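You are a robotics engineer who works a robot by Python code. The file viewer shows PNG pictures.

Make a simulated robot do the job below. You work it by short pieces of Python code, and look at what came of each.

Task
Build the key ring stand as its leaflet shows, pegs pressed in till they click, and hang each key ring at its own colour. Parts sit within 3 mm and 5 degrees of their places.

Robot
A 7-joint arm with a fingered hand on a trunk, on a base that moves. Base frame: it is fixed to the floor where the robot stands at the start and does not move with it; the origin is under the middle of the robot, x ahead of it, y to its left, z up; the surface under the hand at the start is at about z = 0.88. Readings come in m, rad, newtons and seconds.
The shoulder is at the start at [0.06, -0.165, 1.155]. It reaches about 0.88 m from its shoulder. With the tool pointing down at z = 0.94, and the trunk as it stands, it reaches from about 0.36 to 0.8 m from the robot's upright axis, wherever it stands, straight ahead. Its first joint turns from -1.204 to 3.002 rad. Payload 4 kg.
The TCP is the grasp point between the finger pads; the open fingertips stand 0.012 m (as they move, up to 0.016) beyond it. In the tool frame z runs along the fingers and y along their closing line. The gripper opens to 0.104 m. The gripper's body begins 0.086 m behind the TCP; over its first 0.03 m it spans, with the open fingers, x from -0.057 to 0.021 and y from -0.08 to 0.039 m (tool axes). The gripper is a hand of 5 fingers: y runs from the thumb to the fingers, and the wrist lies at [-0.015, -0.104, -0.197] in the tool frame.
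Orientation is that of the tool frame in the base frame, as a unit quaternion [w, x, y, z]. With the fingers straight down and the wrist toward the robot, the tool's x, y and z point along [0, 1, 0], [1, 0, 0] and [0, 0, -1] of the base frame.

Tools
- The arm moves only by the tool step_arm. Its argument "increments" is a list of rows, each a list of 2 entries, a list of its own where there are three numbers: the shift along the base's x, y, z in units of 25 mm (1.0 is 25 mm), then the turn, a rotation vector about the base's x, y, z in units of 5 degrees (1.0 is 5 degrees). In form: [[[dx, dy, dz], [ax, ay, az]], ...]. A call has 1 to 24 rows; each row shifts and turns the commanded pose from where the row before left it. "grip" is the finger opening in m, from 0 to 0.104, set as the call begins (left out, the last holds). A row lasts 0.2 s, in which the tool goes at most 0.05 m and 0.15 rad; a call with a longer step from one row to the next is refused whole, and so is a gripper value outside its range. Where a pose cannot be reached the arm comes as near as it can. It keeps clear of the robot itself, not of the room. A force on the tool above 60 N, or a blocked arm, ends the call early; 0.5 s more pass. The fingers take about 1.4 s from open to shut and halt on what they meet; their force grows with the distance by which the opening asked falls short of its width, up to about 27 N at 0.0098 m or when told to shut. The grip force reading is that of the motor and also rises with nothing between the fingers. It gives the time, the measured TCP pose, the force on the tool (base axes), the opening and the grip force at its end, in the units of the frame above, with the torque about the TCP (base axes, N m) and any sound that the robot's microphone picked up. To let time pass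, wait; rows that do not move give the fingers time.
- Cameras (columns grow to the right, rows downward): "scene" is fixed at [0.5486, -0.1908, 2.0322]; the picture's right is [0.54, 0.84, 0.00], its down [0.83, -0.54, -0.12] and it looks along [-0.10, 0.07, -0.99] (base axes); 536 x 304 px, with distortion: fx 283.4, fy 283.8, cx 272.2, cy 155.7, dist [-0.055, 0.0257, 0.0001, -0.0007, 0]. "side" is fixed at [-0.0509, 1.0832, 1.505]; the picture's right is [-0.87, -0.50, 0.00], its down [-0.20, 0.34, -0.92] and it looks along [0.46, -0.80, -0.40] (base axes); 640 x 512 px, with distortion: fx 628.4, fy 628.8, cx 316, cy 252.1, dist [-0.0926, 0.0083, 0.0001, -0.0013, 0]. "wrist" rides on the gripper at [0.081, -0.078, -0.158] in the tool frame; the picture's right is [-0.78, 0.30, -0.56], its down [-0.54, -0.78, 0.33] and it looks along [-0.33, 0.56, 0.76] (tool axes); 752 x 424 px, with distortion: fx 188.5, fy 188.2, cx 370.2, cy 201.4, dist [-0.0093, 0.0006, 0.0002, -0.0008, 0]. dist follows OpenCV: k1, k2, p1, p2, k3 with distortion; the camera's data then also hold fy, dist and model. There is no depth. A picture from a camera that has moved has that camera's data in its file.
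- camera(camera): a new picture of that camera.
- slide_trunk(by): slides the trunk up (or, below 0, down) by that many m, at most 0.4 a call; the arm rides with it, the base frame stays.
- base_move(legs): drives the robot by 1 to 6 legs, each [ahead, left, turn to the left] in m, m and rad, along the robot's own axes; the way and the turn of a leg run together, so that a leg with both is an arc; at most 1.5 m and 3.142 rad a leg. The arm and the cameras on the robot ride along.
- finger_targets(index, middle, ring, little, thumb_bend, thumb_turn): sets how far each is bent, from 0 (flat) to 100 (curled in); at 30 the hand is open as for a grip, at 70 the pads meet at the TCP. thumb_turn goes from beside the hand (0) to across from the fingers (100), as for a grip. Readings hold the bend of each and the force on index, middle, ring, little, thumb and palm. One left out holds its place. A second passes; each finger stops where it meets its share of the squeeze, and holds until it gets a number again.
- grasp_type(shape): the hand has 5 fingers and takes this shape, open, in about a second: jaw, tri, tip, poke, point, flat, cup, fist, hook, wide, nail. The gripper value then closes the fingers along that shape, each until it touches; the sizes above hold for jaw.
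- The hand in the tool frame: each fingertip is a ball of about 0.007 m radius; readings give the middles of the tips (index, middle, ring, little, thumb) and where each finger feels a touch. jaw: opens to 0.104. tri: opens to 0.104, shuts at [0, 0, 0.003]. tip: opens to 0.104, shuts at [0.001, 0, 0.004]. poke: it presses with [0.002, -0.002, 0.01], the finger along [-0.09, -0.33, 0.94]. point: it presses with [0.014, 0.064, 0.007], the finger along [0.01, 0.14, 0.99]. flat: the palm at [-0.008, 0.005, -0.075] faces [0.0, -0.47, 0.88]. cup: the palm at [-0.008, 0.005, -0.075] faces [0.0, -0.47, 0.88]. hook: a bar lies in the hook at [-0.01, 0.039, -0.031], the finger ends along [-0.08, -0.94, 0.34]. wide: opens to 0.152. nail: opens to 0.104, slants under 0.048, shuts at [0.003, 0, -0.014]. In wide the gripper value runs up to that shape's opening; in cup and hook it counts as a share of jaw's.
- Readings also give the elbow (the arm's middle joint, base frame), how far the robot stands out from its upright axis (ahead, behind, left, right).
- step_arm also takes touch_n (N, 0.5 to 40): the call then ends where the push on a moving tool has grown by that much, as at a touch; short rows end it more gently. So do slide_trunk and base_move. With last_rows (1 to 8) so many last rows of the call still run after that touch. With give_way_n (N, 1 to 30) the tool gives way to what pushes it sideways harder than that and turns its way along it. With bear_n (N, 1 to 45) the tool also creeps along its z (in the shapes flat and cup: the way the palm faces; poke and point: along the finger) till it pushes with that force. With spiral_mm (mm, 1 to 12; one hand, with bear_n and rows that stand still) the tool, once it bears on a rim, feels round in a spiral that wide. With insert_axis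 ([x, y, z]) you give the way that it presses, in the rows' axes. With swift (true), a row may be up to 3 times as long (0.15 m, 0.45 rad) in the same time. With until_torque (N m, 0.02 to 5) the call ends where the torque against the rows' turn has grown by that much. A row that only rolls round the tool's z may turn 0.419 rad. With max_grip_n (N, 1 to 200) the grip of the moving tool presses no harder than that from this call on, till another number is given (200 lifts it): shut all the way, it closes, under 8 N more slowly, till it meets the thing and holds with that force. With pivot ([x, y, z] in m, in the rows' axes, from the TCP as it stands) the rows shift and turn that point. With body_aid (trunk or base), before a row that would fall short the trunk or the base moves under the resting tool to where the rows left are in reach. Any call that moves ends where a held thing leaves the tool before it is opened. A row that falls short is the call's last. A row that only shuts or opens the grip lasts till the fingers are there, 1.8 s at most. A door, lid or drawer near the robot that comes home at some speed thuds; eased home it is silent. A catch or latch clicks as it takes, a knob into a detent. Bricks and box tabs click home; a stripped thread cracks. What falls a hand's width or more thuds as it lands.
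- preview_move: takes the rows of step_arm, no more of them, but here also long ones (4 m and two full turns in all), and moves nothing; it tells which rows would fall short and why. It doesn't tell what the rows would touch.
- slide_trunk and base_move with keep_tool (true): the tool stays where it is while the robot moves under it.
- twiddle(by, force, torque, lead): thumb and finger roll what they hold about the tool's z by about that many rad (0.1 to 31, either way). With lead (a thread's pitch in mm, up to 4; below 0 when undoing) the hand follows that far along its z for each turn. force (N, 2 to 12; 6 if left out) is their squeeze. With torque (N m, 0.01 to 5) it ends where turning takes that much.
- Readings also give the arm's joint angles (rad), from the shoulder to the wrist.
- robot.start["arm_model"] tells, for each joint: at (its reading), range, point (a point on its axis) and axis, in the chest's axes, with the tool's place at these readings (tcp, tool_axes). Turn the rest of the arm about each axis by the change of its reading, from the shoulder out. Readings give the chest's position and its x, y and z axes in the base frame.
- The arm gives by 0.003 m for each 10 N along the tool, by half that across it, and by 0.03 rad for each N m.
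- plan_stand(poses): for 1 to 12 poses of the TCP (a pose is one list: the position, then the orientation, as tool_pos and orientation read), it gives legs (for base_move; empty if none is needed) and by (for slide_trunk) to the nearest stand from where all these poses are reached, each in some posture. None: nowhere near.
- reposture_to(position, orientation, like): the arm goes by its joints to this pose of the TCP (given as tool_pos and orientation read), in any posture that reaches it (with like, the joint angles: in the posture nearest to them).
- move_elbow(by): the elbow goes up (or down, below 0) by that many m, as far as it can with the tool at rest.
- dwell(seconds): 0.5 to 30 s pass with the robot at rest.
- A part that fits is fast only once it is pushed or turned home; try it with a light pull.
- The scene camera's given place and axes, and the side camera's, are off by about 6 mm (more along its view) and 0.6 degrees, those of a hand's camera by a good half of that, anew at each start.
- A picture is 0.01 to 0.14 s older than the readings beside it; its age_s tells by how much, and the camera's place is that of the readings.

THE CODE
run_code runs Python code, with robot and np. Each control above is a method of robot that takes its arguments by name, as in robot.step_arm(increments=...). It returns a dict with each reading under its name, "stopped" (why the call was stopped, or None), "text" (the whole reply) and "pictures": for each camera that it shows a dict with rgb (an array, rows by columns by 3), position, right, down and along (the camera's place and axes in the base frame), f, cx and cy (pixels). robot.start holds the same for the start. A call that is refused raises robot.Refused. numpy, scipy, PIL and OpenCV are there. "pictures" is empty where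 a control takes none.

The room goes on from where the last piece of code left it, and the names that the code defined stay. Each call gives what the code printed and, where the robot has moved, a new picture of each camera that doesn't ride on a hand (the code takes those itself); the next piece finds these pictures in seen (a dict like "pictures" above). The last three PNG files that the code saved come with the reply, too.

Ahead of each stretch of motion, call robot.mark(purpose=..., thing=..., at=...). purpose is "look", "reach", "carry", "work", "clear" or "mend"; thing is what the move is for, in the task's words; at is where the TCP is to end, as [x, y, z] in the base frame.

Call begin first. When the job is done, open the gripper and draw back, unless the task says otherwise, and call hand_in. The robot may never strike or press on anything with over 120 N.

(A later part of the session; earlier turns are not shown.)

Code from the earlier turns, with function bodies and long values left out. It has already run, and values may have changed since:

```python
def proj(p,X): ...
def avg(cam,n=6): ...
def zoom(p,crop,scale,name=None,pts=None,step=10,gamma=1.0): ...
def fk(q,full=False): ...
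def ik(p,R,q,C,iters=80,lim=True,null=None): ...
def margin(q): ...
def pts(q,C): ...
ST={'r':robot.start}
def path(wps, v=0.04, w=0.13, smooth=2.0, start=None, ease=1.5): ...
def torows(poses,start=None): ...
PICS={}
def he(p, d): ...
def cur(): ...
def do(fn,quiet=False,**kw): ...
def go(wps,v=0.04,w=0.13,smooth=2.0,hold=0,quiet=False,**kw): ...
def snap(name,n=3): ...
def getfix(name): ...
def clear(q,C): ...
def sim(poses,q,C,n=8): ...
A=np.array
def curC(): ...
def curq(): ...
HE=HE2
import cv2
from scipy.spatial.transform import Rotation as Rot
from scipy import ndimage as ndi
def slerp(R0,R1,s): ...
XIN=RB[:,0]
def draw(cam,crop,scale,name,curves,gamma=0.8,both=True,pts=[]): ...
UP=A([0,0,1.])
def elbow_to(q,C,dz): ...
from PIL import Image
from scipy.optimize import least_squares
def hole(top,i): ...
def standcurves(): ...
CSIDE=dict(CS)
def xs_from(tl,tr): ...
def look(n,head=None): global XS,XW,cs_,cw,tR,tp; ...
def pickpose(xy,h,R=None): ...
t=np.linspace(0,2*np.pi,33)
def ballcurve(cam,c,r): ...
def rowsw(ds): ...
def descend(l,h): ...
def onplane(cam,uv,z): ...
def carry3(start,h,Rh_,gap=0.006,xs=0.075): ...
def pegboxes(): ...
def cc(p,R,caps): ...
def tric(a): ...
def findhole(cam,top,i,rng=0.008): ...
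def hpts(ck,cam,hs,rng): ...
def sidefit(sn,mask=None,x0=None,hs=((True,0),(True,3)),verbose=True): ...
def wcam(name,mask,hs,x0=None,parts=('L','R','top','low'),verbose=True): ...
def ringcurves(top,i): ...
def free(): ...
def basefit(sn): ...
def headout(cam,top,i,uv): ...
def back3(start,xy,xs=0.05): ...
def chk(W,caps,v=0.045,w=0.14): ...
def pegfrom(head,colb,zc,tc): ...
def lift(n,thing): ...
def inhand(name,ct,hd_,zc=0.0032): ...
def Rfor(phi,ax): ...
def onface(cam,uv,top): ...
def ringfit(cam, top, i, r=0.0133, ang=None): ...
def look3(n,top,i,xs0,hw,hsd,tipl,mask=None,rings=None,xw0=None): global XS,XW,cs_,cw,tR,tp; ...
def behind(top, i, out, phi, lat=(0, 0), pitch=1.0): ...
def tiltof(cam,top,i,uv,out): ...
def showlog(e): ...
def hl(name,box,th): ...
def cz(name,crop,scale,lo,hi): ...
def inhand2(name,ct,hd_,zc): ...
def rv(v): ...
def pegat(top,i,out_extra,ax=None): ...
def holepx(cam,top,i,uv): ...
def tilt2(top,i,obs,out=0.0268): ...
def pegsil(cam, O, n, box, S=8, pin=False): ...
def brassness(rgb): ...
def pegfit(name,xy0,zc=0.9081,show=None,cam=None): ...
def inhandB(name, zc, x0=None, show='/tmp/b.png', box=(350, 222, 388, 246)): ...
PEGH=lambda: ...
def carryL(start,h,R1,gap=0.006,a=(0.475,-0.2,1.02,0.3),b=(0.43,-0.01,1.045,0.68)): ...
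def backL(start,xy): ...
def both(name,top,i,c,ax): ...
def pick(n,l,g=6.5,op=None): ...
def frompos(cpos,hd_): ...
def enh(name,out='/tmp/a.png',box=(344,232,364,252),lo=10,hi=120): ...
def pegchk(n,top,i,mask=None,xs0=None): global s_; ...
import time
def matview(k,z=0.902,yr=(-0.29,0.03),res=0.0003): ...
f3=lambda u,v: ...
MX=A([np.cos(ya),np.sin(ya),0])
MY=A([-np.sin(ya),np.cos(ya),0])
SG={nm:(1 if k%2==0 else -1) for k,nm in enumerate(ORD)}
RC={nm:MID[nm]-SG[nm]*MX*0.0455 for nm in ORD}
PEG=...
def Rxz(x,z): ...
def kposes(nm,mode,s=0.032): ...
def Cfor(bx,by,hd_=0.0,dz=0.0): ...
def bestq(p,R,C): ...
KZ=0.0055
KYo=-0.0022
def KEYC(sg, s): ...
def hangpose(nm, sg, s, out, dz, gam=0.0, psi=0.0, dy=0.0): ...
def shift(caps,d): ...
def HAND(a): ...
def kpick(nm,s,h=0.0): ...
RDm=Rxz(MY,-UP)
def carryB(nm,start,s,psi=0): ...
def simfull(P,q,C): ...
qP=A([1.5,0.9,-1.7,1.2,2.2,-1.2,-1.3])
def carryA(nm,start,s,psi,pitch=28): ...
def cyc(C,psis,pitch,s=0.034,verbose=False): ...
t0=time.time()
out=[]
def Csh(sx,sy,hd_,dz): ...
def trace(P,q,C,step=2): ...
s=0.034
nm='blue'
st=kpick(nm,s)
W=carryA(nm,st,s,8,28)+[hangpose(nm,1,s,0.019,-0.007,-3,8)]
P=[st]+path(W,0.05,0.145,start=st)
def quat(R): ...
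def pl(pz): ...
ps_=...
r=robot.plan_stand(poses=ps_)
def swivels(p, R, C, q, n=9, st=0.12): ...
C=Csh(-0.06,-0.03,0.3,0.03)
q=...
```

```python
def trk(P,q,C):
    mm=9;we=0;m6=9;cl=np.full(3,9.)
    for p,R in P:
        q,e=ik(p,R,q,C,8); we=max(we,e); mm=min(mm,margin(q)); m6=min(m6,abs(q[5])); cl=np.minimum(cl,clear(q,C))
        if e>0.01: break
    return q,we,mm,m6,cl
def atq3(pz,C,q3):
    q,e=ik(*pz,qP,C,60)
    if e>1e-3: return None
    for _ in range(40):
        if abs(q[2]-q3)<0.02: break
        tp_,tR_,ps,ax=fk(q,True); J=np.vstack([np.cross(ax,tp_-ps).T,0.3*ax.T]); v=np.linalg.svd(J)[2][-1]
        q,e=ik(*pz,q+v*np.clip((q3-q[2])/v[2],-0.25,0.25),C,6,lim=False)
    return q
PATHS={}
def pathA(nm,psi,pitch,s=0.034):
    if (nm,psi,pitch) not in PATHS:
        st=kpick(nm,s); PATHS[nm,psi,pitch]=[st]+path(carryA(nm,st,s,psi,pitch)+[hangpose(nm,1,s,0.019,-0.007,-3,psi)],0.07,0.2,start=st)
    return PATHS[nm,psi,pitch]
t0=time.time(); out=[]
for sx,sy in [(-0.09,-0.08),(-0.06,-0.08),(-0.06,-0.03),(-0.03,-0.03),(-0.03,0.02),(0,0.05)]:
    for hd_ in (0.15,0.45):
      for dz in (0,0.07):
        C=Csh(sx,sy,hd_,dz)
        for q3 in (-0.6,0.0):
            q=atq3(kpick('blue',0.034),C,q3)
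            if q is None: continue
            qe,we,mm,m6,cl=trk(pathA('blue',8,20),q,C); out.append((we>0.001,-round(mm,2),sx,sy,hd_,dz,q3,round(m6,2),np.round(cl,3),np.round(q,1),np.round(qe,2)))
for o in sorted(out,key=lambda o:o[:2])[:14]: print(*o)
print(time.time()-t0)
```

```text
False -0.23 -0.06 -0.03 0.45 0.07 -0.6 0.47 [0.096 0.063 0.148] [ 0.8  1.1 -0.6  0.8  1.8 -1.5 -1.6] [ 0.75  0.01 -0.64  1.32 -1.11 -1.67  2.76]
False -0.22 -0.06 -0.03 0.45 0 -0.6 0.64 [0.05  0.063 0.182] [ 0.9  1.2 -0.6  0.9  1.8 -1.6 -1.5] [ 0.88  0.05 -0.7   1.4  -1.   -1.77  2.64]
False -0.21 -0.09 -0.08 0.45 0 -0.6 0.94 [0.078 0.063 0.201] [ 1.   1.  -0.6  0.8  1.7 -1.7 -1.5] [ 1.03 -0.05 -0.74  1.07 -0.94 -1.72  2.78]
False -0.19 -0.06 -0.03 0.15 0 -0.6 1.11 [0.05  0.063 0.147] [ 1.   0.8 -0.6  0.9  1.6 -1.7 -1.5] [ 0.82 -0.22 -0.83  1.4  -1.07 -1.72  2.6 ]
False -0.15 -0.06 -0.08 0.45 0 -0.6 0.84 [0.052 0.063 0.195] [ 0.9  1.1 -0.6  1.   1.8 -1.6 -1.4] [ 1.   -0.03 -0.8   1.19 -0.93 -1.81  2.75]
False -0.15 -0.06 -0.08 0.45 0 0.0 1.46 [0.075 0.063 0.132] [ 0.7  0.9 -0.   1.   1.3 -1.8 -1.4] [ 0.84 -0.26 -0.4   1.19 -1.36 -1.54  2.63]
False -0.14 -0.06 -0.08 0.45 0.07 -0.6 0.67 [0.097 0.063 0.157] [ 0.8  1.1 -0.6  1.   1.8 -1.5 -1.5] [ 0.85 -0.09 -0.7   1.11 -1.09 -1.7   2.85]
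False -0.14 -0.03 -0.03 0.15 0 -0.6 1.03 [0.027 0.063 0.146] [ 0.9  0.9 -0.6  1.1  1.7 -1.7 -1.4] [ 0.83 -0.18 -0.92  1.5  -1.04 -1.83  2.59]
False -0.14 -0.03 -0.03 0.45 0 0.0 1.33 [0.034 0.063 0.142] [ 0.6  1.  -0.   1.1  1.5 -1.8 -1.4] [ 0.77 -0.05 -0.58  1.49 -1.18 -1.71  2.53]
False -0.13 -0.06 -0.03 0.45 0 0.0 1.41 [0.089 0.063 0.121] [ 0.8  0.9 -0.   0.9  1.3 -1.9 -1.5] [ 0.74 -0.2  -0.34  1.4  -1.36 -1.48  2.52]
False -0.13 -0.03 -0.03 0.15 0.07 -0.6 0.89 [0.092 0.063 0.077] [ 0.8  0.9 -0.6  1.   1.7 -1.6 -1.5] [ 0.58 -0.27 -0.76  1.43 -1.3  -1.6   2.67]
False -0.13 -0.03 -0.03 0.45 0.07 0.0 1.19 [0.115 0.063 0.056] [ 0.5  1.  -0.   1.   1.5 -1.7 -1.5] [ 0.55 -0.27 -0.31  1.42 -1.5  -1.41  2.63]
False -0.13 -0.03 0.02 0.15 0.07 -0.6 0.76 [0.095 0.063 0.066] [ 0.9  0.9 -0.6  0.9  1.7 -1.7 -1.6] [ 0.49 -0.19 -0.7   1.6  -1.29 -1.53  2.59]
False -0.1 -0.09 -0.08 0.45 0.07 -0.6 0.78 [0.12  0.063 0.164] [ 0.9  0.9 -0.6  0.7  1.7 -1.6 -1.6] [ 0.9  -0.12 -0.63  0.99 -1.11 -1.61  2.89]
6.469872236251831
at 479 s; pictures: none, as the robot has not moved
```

```python
SA,SB=0.034,0.045
def backA(nm,start,nxt,pitch=20):
    p0,R0=start; s=SA if PEG[nxt][0] else SB; e,Re=kpick(nxt,s,0.03); Rm=Rot.from_rotvec(-MY*np.radians(pitch)).as_matrix()@RDm
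    return [(p0-XIN*0.035+UP*0.012,R0,0.6),(A([0.44,p0[1]-0.05,1.125]),slerp(Rm,R0,0.8)),(A([0.455,0.6*e[1]+0.4*p0[1]-0.03,1.06]),Rm),(e+A([0,0.002,0.02]),slerp(Re,Rm,0.03)),(e,Re,0.6)]
def backB(nm,start,nxt):
    p0,R0=start; e,Re=kpick(nxt,SB,0.03)
    return [(p0-XIN*0.04,R0,0.6),(A([0.385,0.5*(0.06+p0[1]-0.03),1.01]),slerp(Re,R0,0.95)),(A([0.44,0.55*e[1]+0.02,1.02]),slerp(Re,R0,0.55)),(e+A([0,0.002,0.02]),slerp(Re,R0,0.02)),(e,Re,0.6)]
SEQ=['blue','red','grey','black','green','cream','purple','orange']; PSI=dict(blue=8,red=8,grey=8,black=4)
def legs_all(v=0.07,w=0.2):
    L=[]
    for k,nm in enumerate(SEQ):
        top=PEG[nm][0]; st=kpick(nm,SA if top else SB)
        end=hangpose(nm,1,SA,0.019,-0.007,-3,PSI[nm]) if top else hangpose(nm,-1,SB,0.019,-0.007)
        W=(carryA(nm,st,SA,PSI[nm],20) if top else carryB(nm,st,SB))+[end]; L.append((nm,[st]+path(W,v,w,start=st)))
        if k<7: L.append(('back',path((backA if top else backB)(nm,end,SEQ[k+1]),v,w,start=end)))
    return L
LEGS=legs_all()
def runall(C,q3,verbose=False,n=99):
    q=atq3(kpick('blue',SA),C,q3); res=[]
    for nm,P in LEGS[:n]:
        q,we,mm,m6,cl=trk(P,q,C); res.append((we,mm,m6,min(cl)))
        if verbose: print(nm.ljust(6),len(P),'e%.4f m%.2f m6 %.2f'%(we,mm,m6),np.round(cl,3),np.round(q,2))
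    return A(res)
out=[]
for sx,sy in [(-0.06,-0.03),(-0.045,-0.05),(-0.04,-0.02),(-0.07,-0.06),(-0.02,0.01)]:
    for hd_ in (0.3,0.5):
      for dz in (0,0.05):
        for q3 in (-0.55,-0.3):
            R_=runall(Csh(sx,sy,hd_,dz),q3,n=8); out.append((R_[:,0].max()>0.001,-round(R_[:,1].min(),2),sx,sy,hd_,dz,q3,round(R_[:,2].min(),2),round(R_[:,3].min(),3),np.round(R_[:,1],2)))
for o in sorted(out,key=lambda o:o[:2])[:10]: print(*o)
```

```text
False -0.19 -0.07 -0.06 0.3 0.05 -0.55 0.88 0.06 [0.19 0.19 0.24 0.23 0.24 0.28 0.25 0.25]
False -0.15 -0.07 -0.06 0.3 0 -0.55 0.99 0.059 [0.25 0.2  0.32 0.15 0.19 0.27 0.23 0.26]
False -0.09 -0.045 -0.05 0.3 0 -0.3 1.23 0.044 [0.21 0.18 0.24 0.09 0.13 0.16 0.14 0.11]
False -0.08 -0.04 -0.02 0.3 0 -0.3 1.14 0.04 [0.17 0.21 0.18 0.08 0.1  0.14 0.1  0.12]
False -0.03 -0.06 -0.03 0.3 0 -0.3 1.08 0.06 [0.19 0.2  0.21 0.07 0.1  0.1  0.05 0.03]
True -0.0 -0.06 -0.03 0.3 0 -0.55 0.36 0.049 [0.24 0.17 0.26 0.13 0.   0.   0.44 0.31]
True -0.0 -0.06 -0.03 0.3 0.05 -0.55 0.17 0.063 [0.25 0.26 0.27 0.21 0.   0.   0.16 0.  ]
True -0.0 -0.06 -0.03 0.3 0.05 -0.3 0.77 0.027 [0.11 0.1  0.03 0.02 0.   0.   0.   0.  ]
True -0.0 -0.06 -0.03 0.5 0 -0.55 0.24 0.087 [0.   0.   0.   0.32 0.   0.44 0.06 0.36]
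True -0.0 -0.06 -0.03 0.5 0 -0.3 0.97 0.087 [0.   0.   0.   0.32 0.   0.44 0.06 0.36]
at 479 s; pictures: none, as the robot has not moved
```

```python
def bfor(sx,sy,hd_): Rz=Rot.from_euler('z',hd_).as_matrix(); return (A([sx,sy,0])-Rz@A([0.06,-0.165,0]))[:2]
def basemv(q,pz,b0,b1,dz=0,n=8):
    for u in np.linspace(0,1,n+1)[1:]:
        b=A(b0)+(A(b1)-A(b0))*u; q,e=ik(*pz,q,Cfor(b[0],b[1],b[2],dz),20)
    return q,e
B0=[-0.0838,0.0286,-0.002]
p0,R0=cur(); hov=kpick('blue',SA,0.03)
Wr=[(p0-XIN*0.04+A([0,0.003,0]),R0,0.45),(A([0.40,0.06,1.035]),slerp(R0,hov[1],0.12)),(A([0.45,-0.06,1.01]),slerp(R0,hov[1],0.6)),(hov[0]+A([0,0.004,0.025]),slerp(R0,hov[1],0.97)),(hov[0],hov[1],0.6)]
for sx,sy,hd_ in [(-0.07,-0.06,0.3),(-0.06,-0.06,0.3),(-0.065,-0.05,0.3),(-0.065,-0.06,0.36)]:
    B1=[*bfor(sx,sy,hd_),hd_]; C1=Cfor(*B1); print('---',np.round(B1,3))
    P=path(Wr,0.05,0.145)
    q,we,mm,m6,cl=trk(P,curq(),curC()); print('arm first',np.round(q,2),we,mm,m6); q,e=basemv(q,hov,B0,B1); print('  then base',np.round(q,2),e,np.round(pts(q,C1)[3],3))
    q,we,mm,m6,cl=trk(P[:3],curq(),curC()); q,e=basemv(q,P[2],B0,B1); q,we,mm,m6,cl=trk(P[3:],q,C1); print('base first',np.round(q,2),we,mm,m6)
    print('want',np.round(atq3(hov,C1,-0.55),2),np.round(pts(atq3(hov,C1,-0.55),C1)[3],3))
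    R_=runall(C1,-0.55,n=8,verbose=True)
```

```text
--- [-0.176  0.08   0.3  ]
arm first [ 1.54  0.87 -1.59  1.34  2.17 -1.27 -1.25] 8.281614353108772e-05 0.06519716267286224 0.6533953854892617
  then base [ 1.51  1.07 -1.57  0.93  2.23 -1.46 -1.51] 1.6710302079805026e-05 [ 0.187 -0.281  1.149]
base first [ 1.43  1.07 -1.41  0.93  2.14 -1.49 -1.48] 5.724027602065914e-05 0.17038145632572954 0.42917309648699054
want [ 1.04  0.92 -0.55  0.93  1.62 -1.75 -1.4 ] [ 0.192 -0.255  1.066]
blue   24 e0.0001 m0.25 m6 1.06 [0.059 0.063 0.171] [ 0.92 -0.15 -0.77  1.25 -1.03 -1.73  2.69]
back   21 e0.0001 m0.20 m6 1.32 [0.059 0.073 0.171] [ 1.01  0.76 -0.55  1.16  1.53 -1.64 -1.1 ]
red    24 e0.0001 m0.32 m6 1.24 [0.062 0.063 0.159] [ 0.82 -0.08 -0.69  1.44 -1.07 -1.69  2.59]
back   21 e0.0001 m0.15 m6 1.16 [0.063 0.073 0.157] [ 1.13  0.92 -0.48  0.67  1.49 -1.85 -1.62]
grey   24 e0.0001 m0.19 m6 0.99 [0.069 0.063 0.147] [ 0.73 -0.01 -0.61  1.6  -1.08 -1.63  2.5 ]
back   21 e0.0001 m0.27 m6 1.31 [0.071 0.073 0.145] [ 0.98  0.82 -0.45  1.08  1.52 -1.73 -1.23]
black  24 e0.0001 m0.23 m6 1.21 [0.079 0.06  0.135] [ 0.67  0.   -0.51  1.67 -1.15 -1.6   2.44]
back   21 e0.0001 m0.26 m6 1.38 [0.081 0.07  0.133] [ 1.01  0.73 -0.44  1.05  1.45 -1.73 -1.2 ]
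--- [-0.166  0.08   0.3  ]
arm first [ 1.54  0.87 -1.59  1.34  2.17 -1.27 -1.25] 8.281614353108772e-05 0.06519716267286224 0.6533953854892617
  then base [ 1.51  1.11 -1.57  1.    2.22 -1.44 -1.48] 1.265223943349083e-05 [ 0.188 -0.291  1.149]
base first [ 1.39  1.1  -1.36  1.    2.12 -1.48 -1.45] 9.557032170045091e-05 0.13841096554415389 0.4355402081963187
want [ 1.    0.96 -0.55  1.    1.66 -1.73 -1.37] [ 0.193 -0.266  1.064]
blue   24 e0.0001 m0.22 m6 1.03 [0.052 0.063 0.17 ] [ 0.92 -0.14 -0.8   1.28 -1.01 -1.76  2.68]
back   21 e0.0001 m0.16 m6 1.30 [0.051 0.073 0.17 ] [ 0.98  0.78 -0.56  1.22  1.56 -1.63 -1.07]
red    24 e0.0001 m0.28 m6 1.22 [0.052 0.063 0.158] [ 0.82 -0.06 -0.72  1.47 -1.06 -1.72  2.58]
back   21 e0.0001 m0.16 m6 1.12 [0.053 0.073 0.156] [ 1.06  0.95 -0.46  0.76  1.53 -1.85 -1.58]
grey   24 e0.0001 m0.19 m6 0.92 [0.059 0.063 0.146] [ 0.73  0.01 -0.64  1.63 -1.07 -1.67  2.5 ]
back   21 e0.0001 m0.25 m6 1.29 [0.061 0.073 0.144] [ 0.94  0.85 -0.45  1.14  1.55 -1.72 -1.2 ]
black  24 e0.0001 m0.19 m6 1.20 [0.068 0.06  0.136] [ 0.66  0.02 -0.54  1.71 -1.13 -1.65  2.44]
back   21 e0.0001 m0.22 m6 1.36 [0.07  0.07  0.133] [ 0.98  0.76 -0.44  1.12  1.48 -1.72 -1.17]
--- [-0.171  0.09   0.3  ]
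arm first [ 1.54  0.87 -1.59  1.34  2.17 -1.27 -1.25] 8.281614353108772e-05 0.06519716267286224 0.6533953854892617
  then base [ 1.51  1.09 -1.57  0.94  2.23 -1.46 -1.52] 1.7154844723749424e-05 [ 0.187 -0.277  1.149]
base first [ 1.38  1.09 -1.33  0.94  2.1  -1.52 -1.48] 5.1960013845062735e-05 0.15138062566234511 0.41027215243438864
want [ 1.03  0.95 -0.55  0.94  1.64 -1.75 -1.41] [ 0.192 -0.252  1.067]
blue   24 e0.0001 m0.25 m6 1.02 [0.055 0.063 0.169] [ 0.9  -0.12 -0.78  1.31 -1.02 -1.75  2.66]
back   21 e0.0001 m0.18 m6 1.30 [0.054 0.073 0.169] [ 0.99  0.79 -0.55  1.19  1.55 -1.64 -1.1 ]
red    24 e0.0001 m0.30 m6 1.22 [0.057 0.063 0.157] [ 0.81 -0.05 -0.7   1.49 -1.06 -1.7   2.57]
back   21 e0.0001 m0.15 m6 1.11 [0.059 0.073 0.154] [ 1.12  0.94 -0.48  0.67  1.5  -1.86 -1.63]
grey   24 e0.0001 m0.19 m6 0.90 [0.064 0.063 0.147] [ 0.72  0.02 -0.62  1.64 -1.07 -1.65  2.49]
back   21 e0.0001 m0.25 m6 1.28 [0.065 0.073 0.144] [ 0.96  0.85 -0.45  1.1   1.55 -1.73 -1.24]
black  24 e0.0001 m0.20 m6 1.17 [0.074 0.06  0.137] [ 0.65  0.04 -0.52  1.72 -1.12 -1.62  2.44]
back   21 e0.0001 m0.23 m6 1.34 [0.076 0.07  0.133] [ 0.99  0.76 -0.45  1.07  1.48 -1.72 -1.2 ]
--- [-0.179  0.073  0.36 ]
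arm first [ 1.54  0.87 -1.59  1.34  2.17 -1.27 -1.25] 8.281614353108772e-05 0.06519716267286224 0.6533953854892617
  then base [ 1.51  1.15 -1.57  0.96  2.23 -1.44 -1.5 ] 1.8951938161862068e-05 [ 0.188 -0.286  1.149]
base first [ 1.31  1.13 -1.22  0.96  2.06 -1.52 -1.45] 6.181666382735655e-05 0.15461208719162256 0.4201936794061029
want [ 0.99  1.01 -0.55  0.96  1.68 -1.72 -1.39] [ 0.192 -0.264  1.07 ]
blue   24 e0.0001 m0.22 m6 0.96 [0.057 0.063 0.179] [ 0.94 -0.08 -0.78  1.26 -0.99 -1.76  2.69]
back   21 e0.0001 m0.15 m6 1.26 [0.056 0.073 0.179] [ 0.98  0.84 -0.55  1.19  1.58 -1.61 -1.08]
red    24 e0.0001 m0.27 m6 1.18 [0.055 0.063 0.169] [ 0.84 -0.   -0.7   1.45 -1.03 -1.73  2.6 ]
back   21 e0.0001 m0.17 m6 1.00 [0.055 0.073 0.166] [ 1.06  1.   -0.47  0.72  1.55 -1.84 -1.6 ]
grey   24 e0.0571 m0.00 m6 0.88 [0.121 0.135 0.193] [-1.15  2.41  1.09  2.17  0.19 -2.01  3.  ]
back   21 e0.2269 m0.00 m6 2.01 [0.302 0.165 0.239] [-1.15  2.57  1.33  1.79  0.19 -2.01  3.  ]
black  24 e0.3378 m0.25 m6 0.49 [0.158 0.199 0.336] [-0.9   1.69  0.69  1.7  -0.35  0.49  2.  ]
back   21 e0.3643 m0.00 m6 1.71 [0.114 0.117 0.197] [-1.15  2.24  0.68  2.23 -0.32 -1.71  3.  ]
at 479 s; pictures: none, as the robot has not moved
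```

```python
KR=0.0105
KP=A([(0.0165,0.0063),(0.03,0.0067),(0.05,0.0074),(0.065,0.0079),(0.076,0.0081),(0.082,0.0078),(0.088,0.0064),(0.094,0.0043),(0.099,0.0021),(0.1012,0.0006)])
def kcurves(cam,c,a,l,prof=None,R_=None):
    prof=KP if prof is None else prof; R_=KR if R_ is None else R_
    ring=c+R_*(np.cos(t)[:,None]*a+np.sin(t)[:,None]*l); P_=c+prof[:,:1]*a
    v=P_-A(cam['position']); n=np.cross(a,v); n/=np.linalg.norm(n,axis=1,keepdims=True); w=np.cross(a,l)
    cap=c+a*prof[0,0]+prof[0,1]*(np.cos(t)[:,None]*w+np.sin(t)[:,None]*l)
    return [ring,P_+n*prof[:,1:],P_-n*prof[:,1:],cap]
def kaxes(nm,yaw=0.,pit=0.03,roll=0.):
    a=Rot.from_rotvec(UP*yaw).apply(SG[nm]*MX); l=np.cross(UP,a); a=a*np.cos(pit)+UP*np.sin(pit); return a,Rot.from_rotvec(a*roll).apply(l)
def kmeas(cam,c,a,l,rng_=2.5,mask=None,ring=True,ss=None):
    # edge points of the body and ridge points of the ring near the model
    F=cam['rgb'].astype(float); o=A(cam['position']); H,W_=F.shape[:2]; obs=[]
    ss=np.arange(0.020,0.099,0.0025) if ss is None else ss; ds=np.arange(-rng_,rng_+.01,0.1)
    def prof(u,nv):
        uv=u+ds[:,None]*nv
        if (uv<1).any() or (uv[:,0]>W_-2).any() or (uv[:,1]>H-2).any(): return None
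        if mask is not None and mask[uv[:,1].astype(int),uv[:,0].astype(int)].any(): return None
        return np.stack([ndi.map_coordinates(F[...,k],[uv[:,1],uv[:,0]],order=1) for k in range(3)],-1)
    for sg in (1,-1):
        for s in ss:
            u=proj(cam,kpt(o,c,a,l,('b',s,sg))); u2=proj(cam,kpt(o,c,a,l,('b',s+0.001,sg))); tv=(u2-u)/np.linalg.norm(u2-u); nv=A([-tv[1],tv[0]])
            pr=prof(u,nv)
            if pr is None: continue
            g=np.linalg.norm(ndi.gaussian_filter1d(pr,4,axis=0,order=1,mode='nearest'),axis=1); j=g.argmax()
            if 2<j<len(ds)-3 and g[j]>0.6: obs.append((('b',s,sg),u+ds[j]*nv,nv))
    if ring:
        for an in np.radians(np.arange(35,326,8)):
            u=proj(cam,kpt(o,c,a,l,('r',an))); u2=proj(cam,kpt(o,c,a,l,('r',an+0.05))); tv=(u2-u)/np.linalg.norm(u2-u); nv=A([-tv[1],tv[0]])
            pr=prof(u,nv)
            if pr is None: continue
            L=pr.mean(1); g=np.abs(L-np.median(L)) if ring=='any' else L-np.median(L); j=g.argmax()
            if 2<j<len(ds)-3 and g[j]>12: obs.append((('r',an),u+ds[j]*nv,nv))
    return obs
def kpt(o,c,a,l,k):
    if k[0]=='r': return c+KR*(np.cos(k[1])*a+np.sin(k[1])*l)
    P_=c+k[1]*a; n=np.cross(a,P_-o); return P_+k[2]*np.interp(k[1],*KP.T)*n/np.linalg.norm(n)
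def kfit(cam,build,x,sig,rngs=(5,3,2),mask=None,ring=True,ss=None,verbose=True):
    x=A(x,float); x0=x.copy(); sig=A(sig); o=A(cam['position'])
    for rg in rngs:
        obs=kmeas(cam,*build(x),rg,mask,ring,ss); U=A([b[1] for b in obs]); N=A([b[2] for b in obs])
        def f(x):
            c,a,l=build(x); uv=proj(cam,A([kpt(o,c,a,l,b[0]) for b in obs])); return np.r_[((uv-U)*N).sum(1)/0.4,(x-x0)/sig]
        sol=least_squares(f,x,loss='soft_l1',x_scale=sig); x=sol.x
    e=sol.fun[:len(obs)]*0.4
    if verbose: print('n body %d ring %d, med res %.2f px'%(sum(b[0][0]=='b' for b in obs),sum(b[0][0]=='r' for b in obs),np.median(np.abs(e))))
    return x,obs,e
ims=[]
for k,nm in (('w40','blue'),('w131','blue'),('w45','orange'),('w76','grey'),('w163','purple'),('w19','green')):
    cam=he(PICS[k],HE); b=lambda x:(RC[nm]+[x[0],x[1],x[2]-0.001],*kaxes(nm,x[3],x[4],x[5]))
    x,obs,e=kfit(cam,b,[0,0,0,0,0.03,0],[0.003,0.003,0.002,0.03,0.01,0.1],rngs=(6,4,2,2))
    c,a,l=b(x); print(k,nm,np.round(c,4),np.round(x*1000,1))
    u=proj(cam,A([c-a*0.015,c+a*0.105])); m=u.mean(0); h=int(np.abs(u-m).max()+8); box=(max(0,int(m[0])-h//2-15),max(0,int(m[1])-h),int(m[0])+h//2+15,min(424,int(m[1])+h))
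    draw(cam,box,3,'/tmp/t.png',kcurves(cam,c,a,l)); im=A(Image.open('/tmp/t.png')); im=im[:,im.shape[1]//2:]; ims.append(cv2.copyMakeBorder(im,0,max(0,900-im.shape[0]),0,0,0)[:900])
Image.fromarray(np.hstack(ims[:3])).save('/tmp/a.png'); Image.fromarray(np.hstack(ims[3:])).save('/tmp/b.png')
```

```text
n body 64 ring 30, med res 0.29 px
w40 blue [ 0.4525 -0.1499  0.8998] [ -0.5   0.2   1.8 -11.6  41.7 -34.7]
n body 64 ring 31, med res 0.20 px
w131 blue [ 0.4522 -0.1494  0.8978] [ -0.8   0.7  -0.2 -17.9  55.1 -22.7]
n body 64 ring 37, med res 0.29 px
w45 orange [ 0.5442 -0.1844  0.9012] [-1.1 -2.2  3.2 -3.3 27.9 46.7]
n body 64 ring 31, med res 0.29 px
w76 grey [ 0.4556 -0.2218  0.899 ] [ -0.1  -0.6   1.  -16.9  60.8   9.2]
n body 64 ring 37, med res 0.29 px
w163 purple [ 0.5458 -0.256   0.9   ] [-2.2 -2.7  2.  -9.2 18.  40.8]
n body 64 ring 35, med res 0.30 px
w19 green [ 0.5397 -0.0414  0.9002] [-0.2 -1.3  2.2 -1.8 38.8 74. ]
at 479 s; pictures: t.png, a.png, b.png
```

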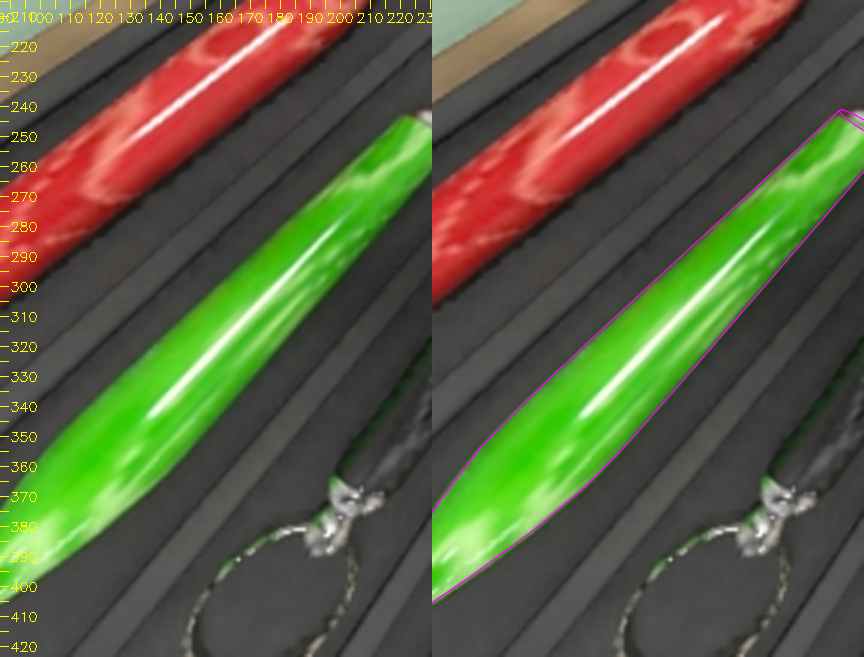

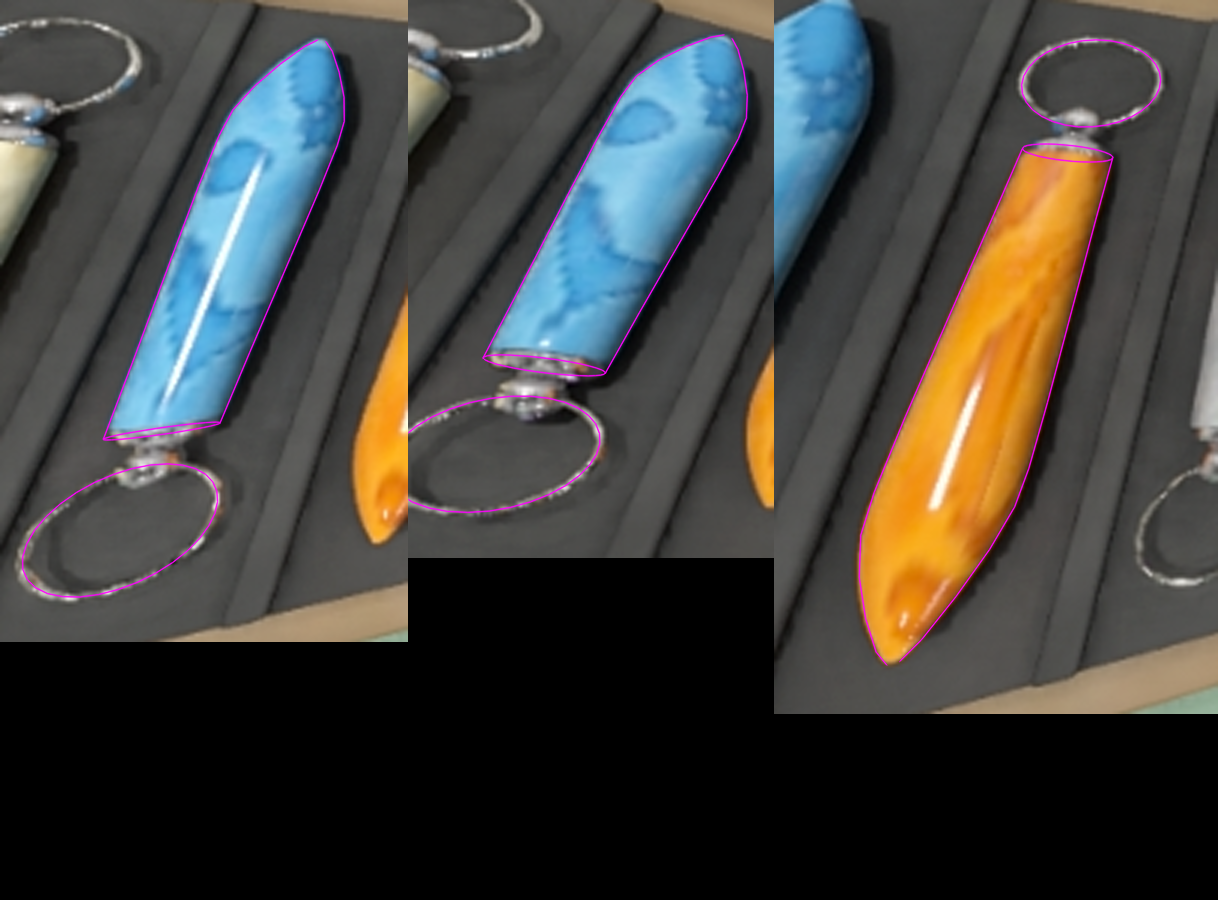

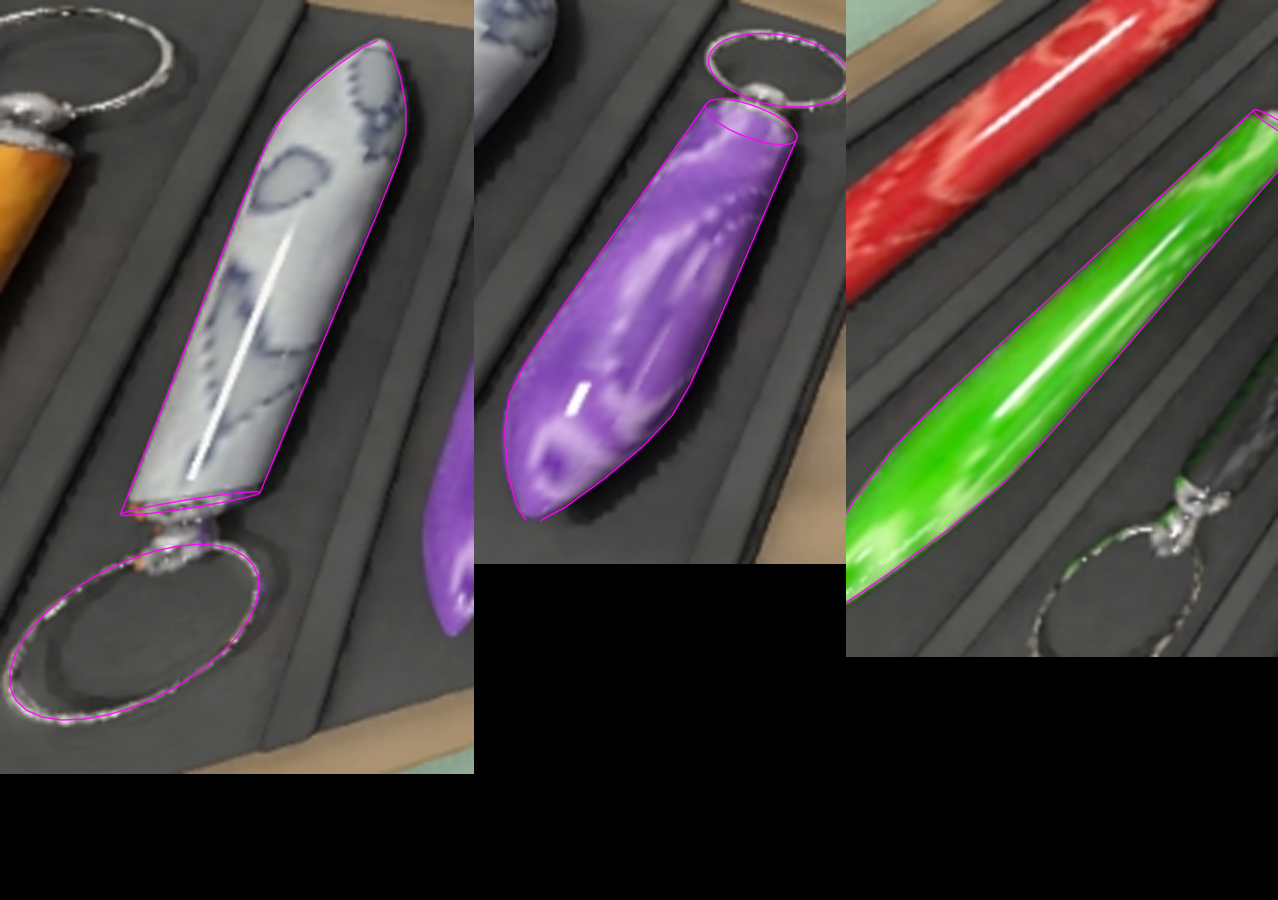

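```python
ya=np.radians(1.6); MX=A([np.cos(ya),np.sin(ya),0]); MY=A([-np.sin(ya),np.cos(ya),0]); RDm=Rxz(MY,-UP)
RC.update(blue=A([0.4523,-0.1496,0.899]),orange=A([0.5442,-0.1835,0.899]),grey=A([0.4553,-0.2212,0.899]),purple=A([0.5465,-0.255,0.899]),green=A([0.5397,-0.041,0.899]),red=A([0.4483,-0.0075,0.899]),black=A([0.4503,-0.0786,0.899]),cream=A([0.542,-0.1122,0.899]))
SA=0.035
def kpick(nm,s,h=0.0):
    R=Rxz(-MX,-UP); ax_=RC[nm]+SG[nm]*MX*s+UP*0.03*s
    return ax_+UP*h-R@A([0,KYo,KZ]),R
p0,R0=cur(); hov=kpick('blue',SA,0.04)
Wr=[(p0-XIN*0.005+A([0,0.003,0]),R0,0.2),(p0-XIN*0.04+A([0,0.001,0]),R0,0.6),(A([0.40,0.06,1.035]),slerp(R0,hov[1],0.12)),(A([0.45,-0.06,1.01]),slerp(R0,hov[1],0.6)),(hov[0]+A([0,0.004,0.02]),slerp(R0,hov[1],0.97)),(hov[0],hov[1],0.6)]
_=chk(Wr,HAND(0.0172),0.05,0.145)
rows=torows(path(Wr,0.05,0.145)); print(robot.preview_move(increments=rows)['text'])
```

```text
15 err 0.0000 margin 0.07 [0.046 0.112 0.111] [ 1.52  0.87 -1.54  1.34  2.14 -1.3  -1.21] elbow [ 0.211 -0.378  1.147]
[-3.3, 4.7, 20.6, 35.2, 45.3, 55.7, 71.4, 83.9, 98.7, 103.5, 93.3, 83.1, 70.6, 57.2, 50.3]
every row is in reach
fingertips at the last pose, as now bent (base frame): [[0.48, -0.129, 0.94], [0.498, -0.129, 0.94], [0.514, -0.153, 1.0], [0.526, -0.153, 1.006], [0.49, -0.164, 0.941]]
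at 479 s; pictures: scene, side
```

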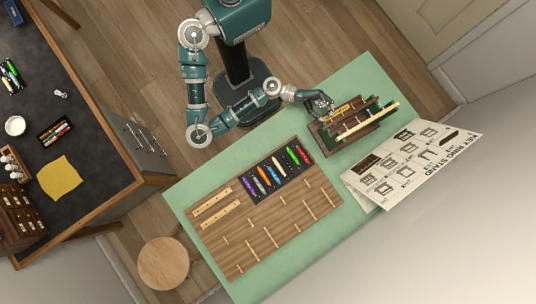

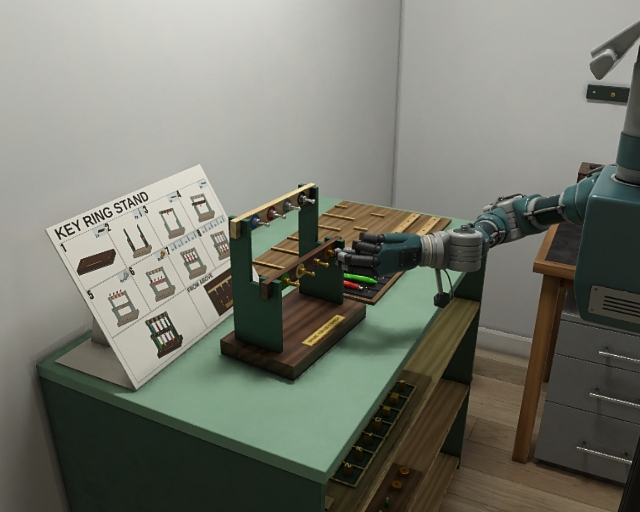

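```python
robot.mark(purpose='reach',thing='blue key ring',at=[float(x) for x in np.round(kpick('blue',SA)[0],4)])
r=go(Wr,v=0.05,w=0.145)
snap('w192',6); PICS['s192']=getfix('s')
Image.fromarray(cv2.resize(PICS['w192']['rgb'],None,fx=2,fy=2,interpolation=cv2.INTER_CUBIC)).save('/tmp/a.png')
s_=dict(CSIDE); s_['rgb']=avg('side',16)['rgb']; PICS['s192b']=s_
zoom(s_,(220,175,360,305),7,'/tmp/c.png',gamma=0.7,step=20)
```

```text
t 482.5 | stopped None | tool_pos [0.4893, -0.1452, 0.9441] | ft_force [-0.8, 0.6, -0.4] | moment [0.02, 0.0, 0.01] | width 0.0203 | grip_force 0.0 | finger forces [0.0, 0.1, 0.0, 0.0, 0.0, 0.0] | joint angles [1.508, 0.86, -1.515, 1.353, 2.122, -1.304, -1.194] | elbow [0.2127, -0.3816, 1.1429]
   err mm [ 0.9 -0.6 -0.5] deg [0.01 0.34 0.21]
at 483 s; pictures: scene, side, a.png, c.png
```

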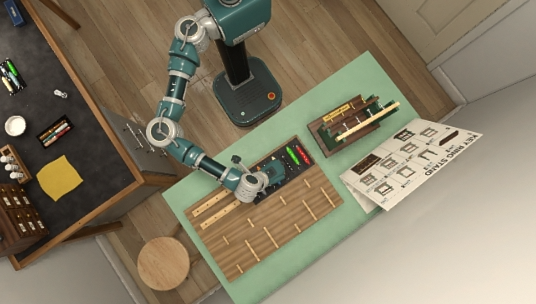

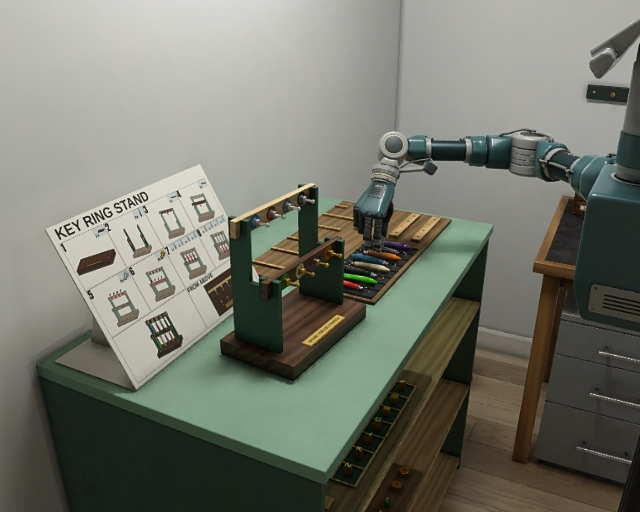

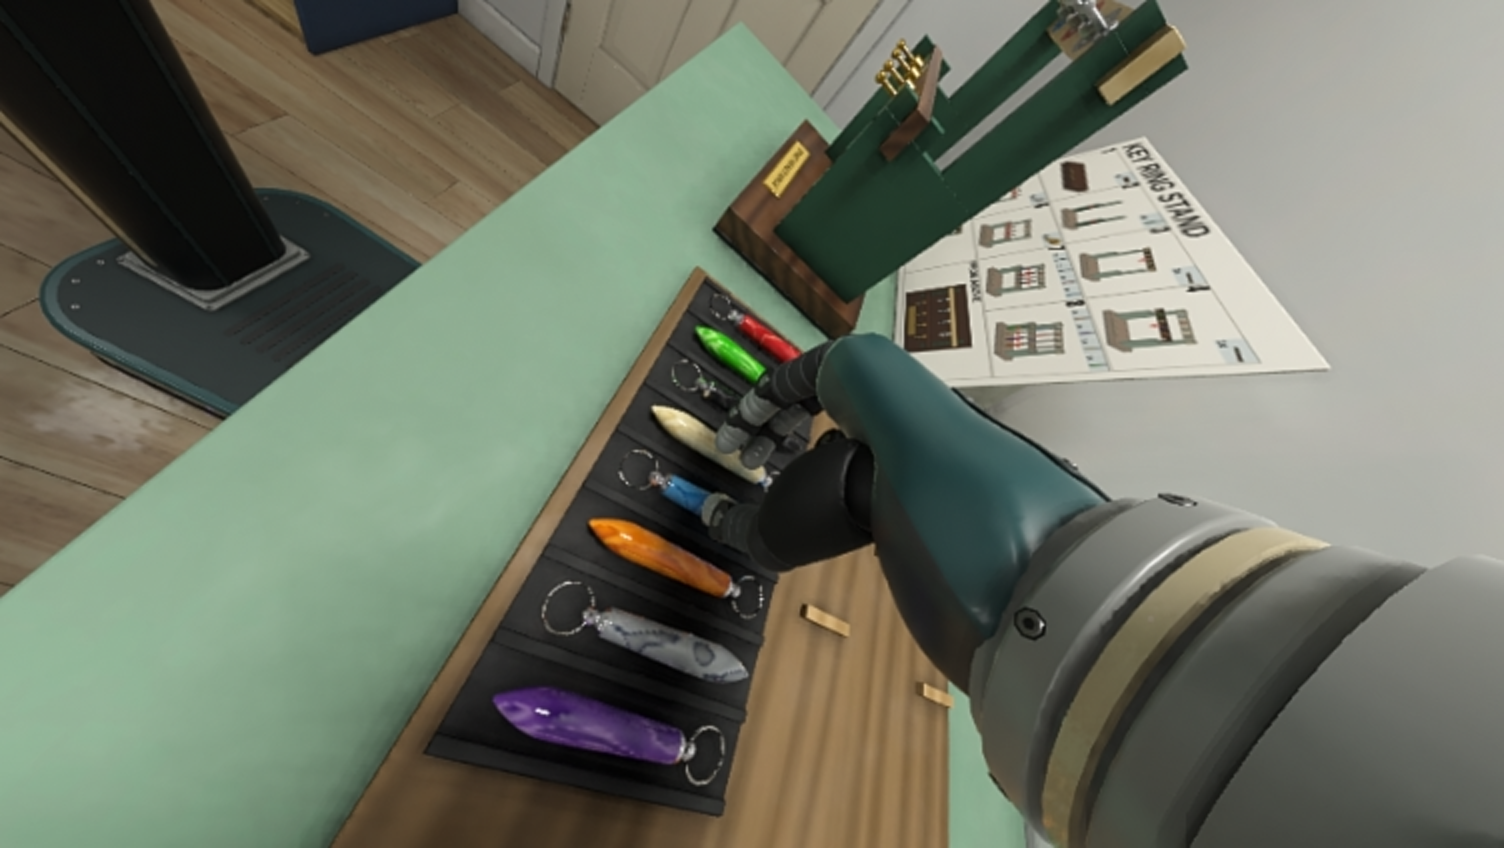

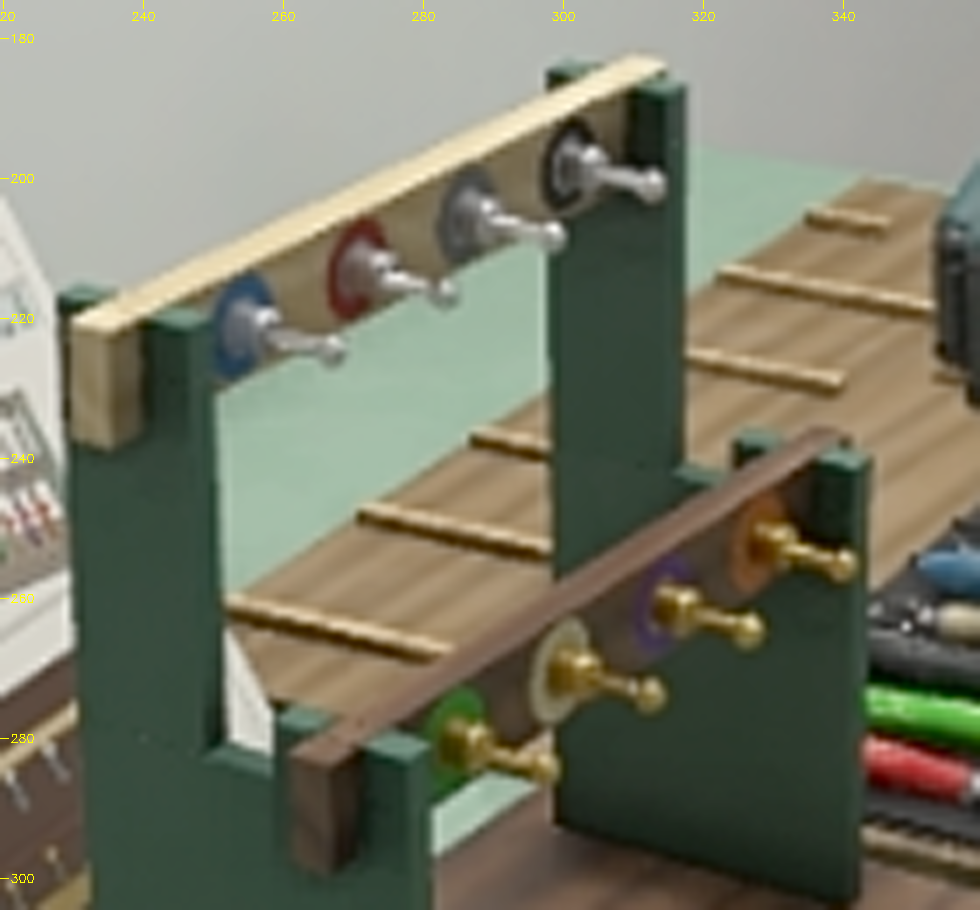

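```python
cam=he(PICS['w192'],HE); print('blue cabinet corner',np.round(onplane(cam,(155,26),0.0),2))
def leg_to(b1):
    b0=ST['r']['robot x, y, heading']; th=b1[2]-b0[2]; d=Rot.from_euler('z',-(b0[2]+th/2)).apply([b1[0]-b0[0],b1[1]-b0[1],0])/np.sinc(th/2/np.pi)
    return [float(d[0]),float(d[1]),float(th)]
lg=leg_to([-0.174,0.078,0.3]); print(lg)
r=do('base_move',legs=[lg],keep_tool=True); print(r['text'])
C=curC(); q=curq(); print(np.round(pts(q,C)[3],3)); qw=atq3(cur(),C,-0.55); print(np.round(qw,2),np.round(pts(qw,C)[3],3))
```

```text
blue cabinet corner [-0.71  0.69  0.  ]
[-0.0822783985454674, 0.06249483987456331, 0.302]
t 485.6 | stopped None | tool_pos [0.4898, -0.1415, 0.9417] | ft_force [-0.7, -0.8, 0.1] | moment [-0.01, -0.02, 0.02] | width 0.0203 | grip_force 0.1 | finger forces [0.1, 0.1, 0.0, 0.1, 0.0, 0.0] | joint angles [1.492, 1.091, -1.477, 0.981, 2.166, -1.473, -1.443] | elbow [0.1886, -0.2873, 1.143]
t: 485.6
tool_pos: [0.4898, -0.1415, 0.9417]
orientation: [-0.002, -0.018, 1.0, 0.001]
ft_force: [-0.7, -0.8, 0.1]
moment: [-0.01, -0.02, 0.02]
width: 0.0203
grip_force: 0.1
shape: tri
bend: [62.0, 62.0, 95.0, 96.0, 62.0, 100.0]
finger forces: [0.1, 0.1, 0.0, 0.1, 0.0, 0.0]
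fingertips: [[0.0096, 0.0175, 0.0043], [-0.0082, 0.0172, 0.0047], [-0.024, -0.0083, -0.0559], [-0.036, -0.0076, -0.0622], [-0.0007, -0.0177, 0.003]]
joint angles: [1.492, 1.091, -1.477, 0.981, 2.166, -1.473, -1.443]
elbow: [0.1886, -0.2873, 1.143]
trunk travel left (down, up): [-0.651, 0.259]
robot x, y, heading: [-0.1738, 0.0803, 0.31]
stands out: [0.633, 0.24, 0.24, 0.575]
chest position: [-0.1699, 0.0749, 1.1556]
chest axes: [[0.9524, 0.3049, -0.0025], [-0.3049, 0.9524, 0.0041], [0.0036, -0.0032, 1.0]]
[ 0.189 -0.288  1.143]
[ 1.06  0.93 -0.55  0.96  1.62 -1.76 -1.36] [ 0.198 -0.259  1.067]
at 486 s; pictures: scene, side
```

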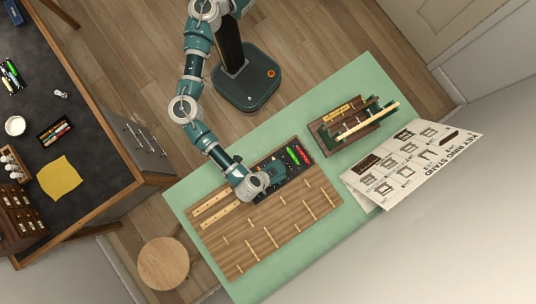

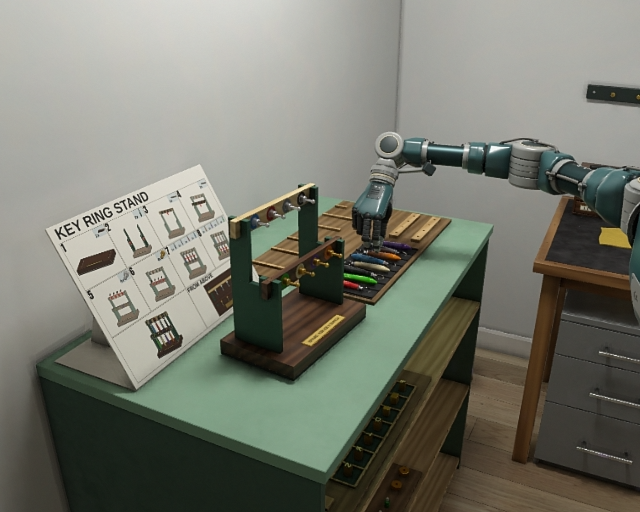

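```python
st=kpick('blue',SA)
Wc=carryA('blue',st,SA,8,20)+[hangpose('blue',1,SA,0.019,-0.007,-3,8)]
P=path(Wc,0.07,0.2); print(len(P)); r=robot.preview_move(increments=torows(P)); print(r['text'])
for dz in (0,-0.04,-0.075):
    q=elbow_to(curq(),curC(),dz); qe,we,mm,m6,cl=trk([st]+P,q,curC()); print(dz,np.round(q,2),round(we,4),round(mm,2),np.round(qe,2))
```

```text
23
every row is in reach
fingertips at the last pose, as now bent (base frame): [[0.51, 0.258, 1.096], [0.509, 0.258, 1.078], [0.447, 0.276, 1.066], [0.44, 0.276, 1.055], [0.506, 0.292, 1.087]]
0 [ 1.49  1.09 -1.48  0.98  2.17 -1.47 -1.44] 0.0259 0.0 [ 1.38  0.43 -1.46  1.92 -0.24 -2.01  2.63]
-0.04 [ 1.23  1.05 -0.98  0.98  1.9  -1.6  -1.38] 0.0001 0.02 [ 1.09 -0.03 -1.06  1.25 -0.7  -1.91  2.83]
-0.075 [ 1.06  0.95 -0.58  0.98  1.65 -1.74 -1.35] 0.0001 0.21 [ 0.95 -0.13 -0.81  1.25 -0.99 -1.77  2.7 ]
at 486 s; pictures: scene, side
```

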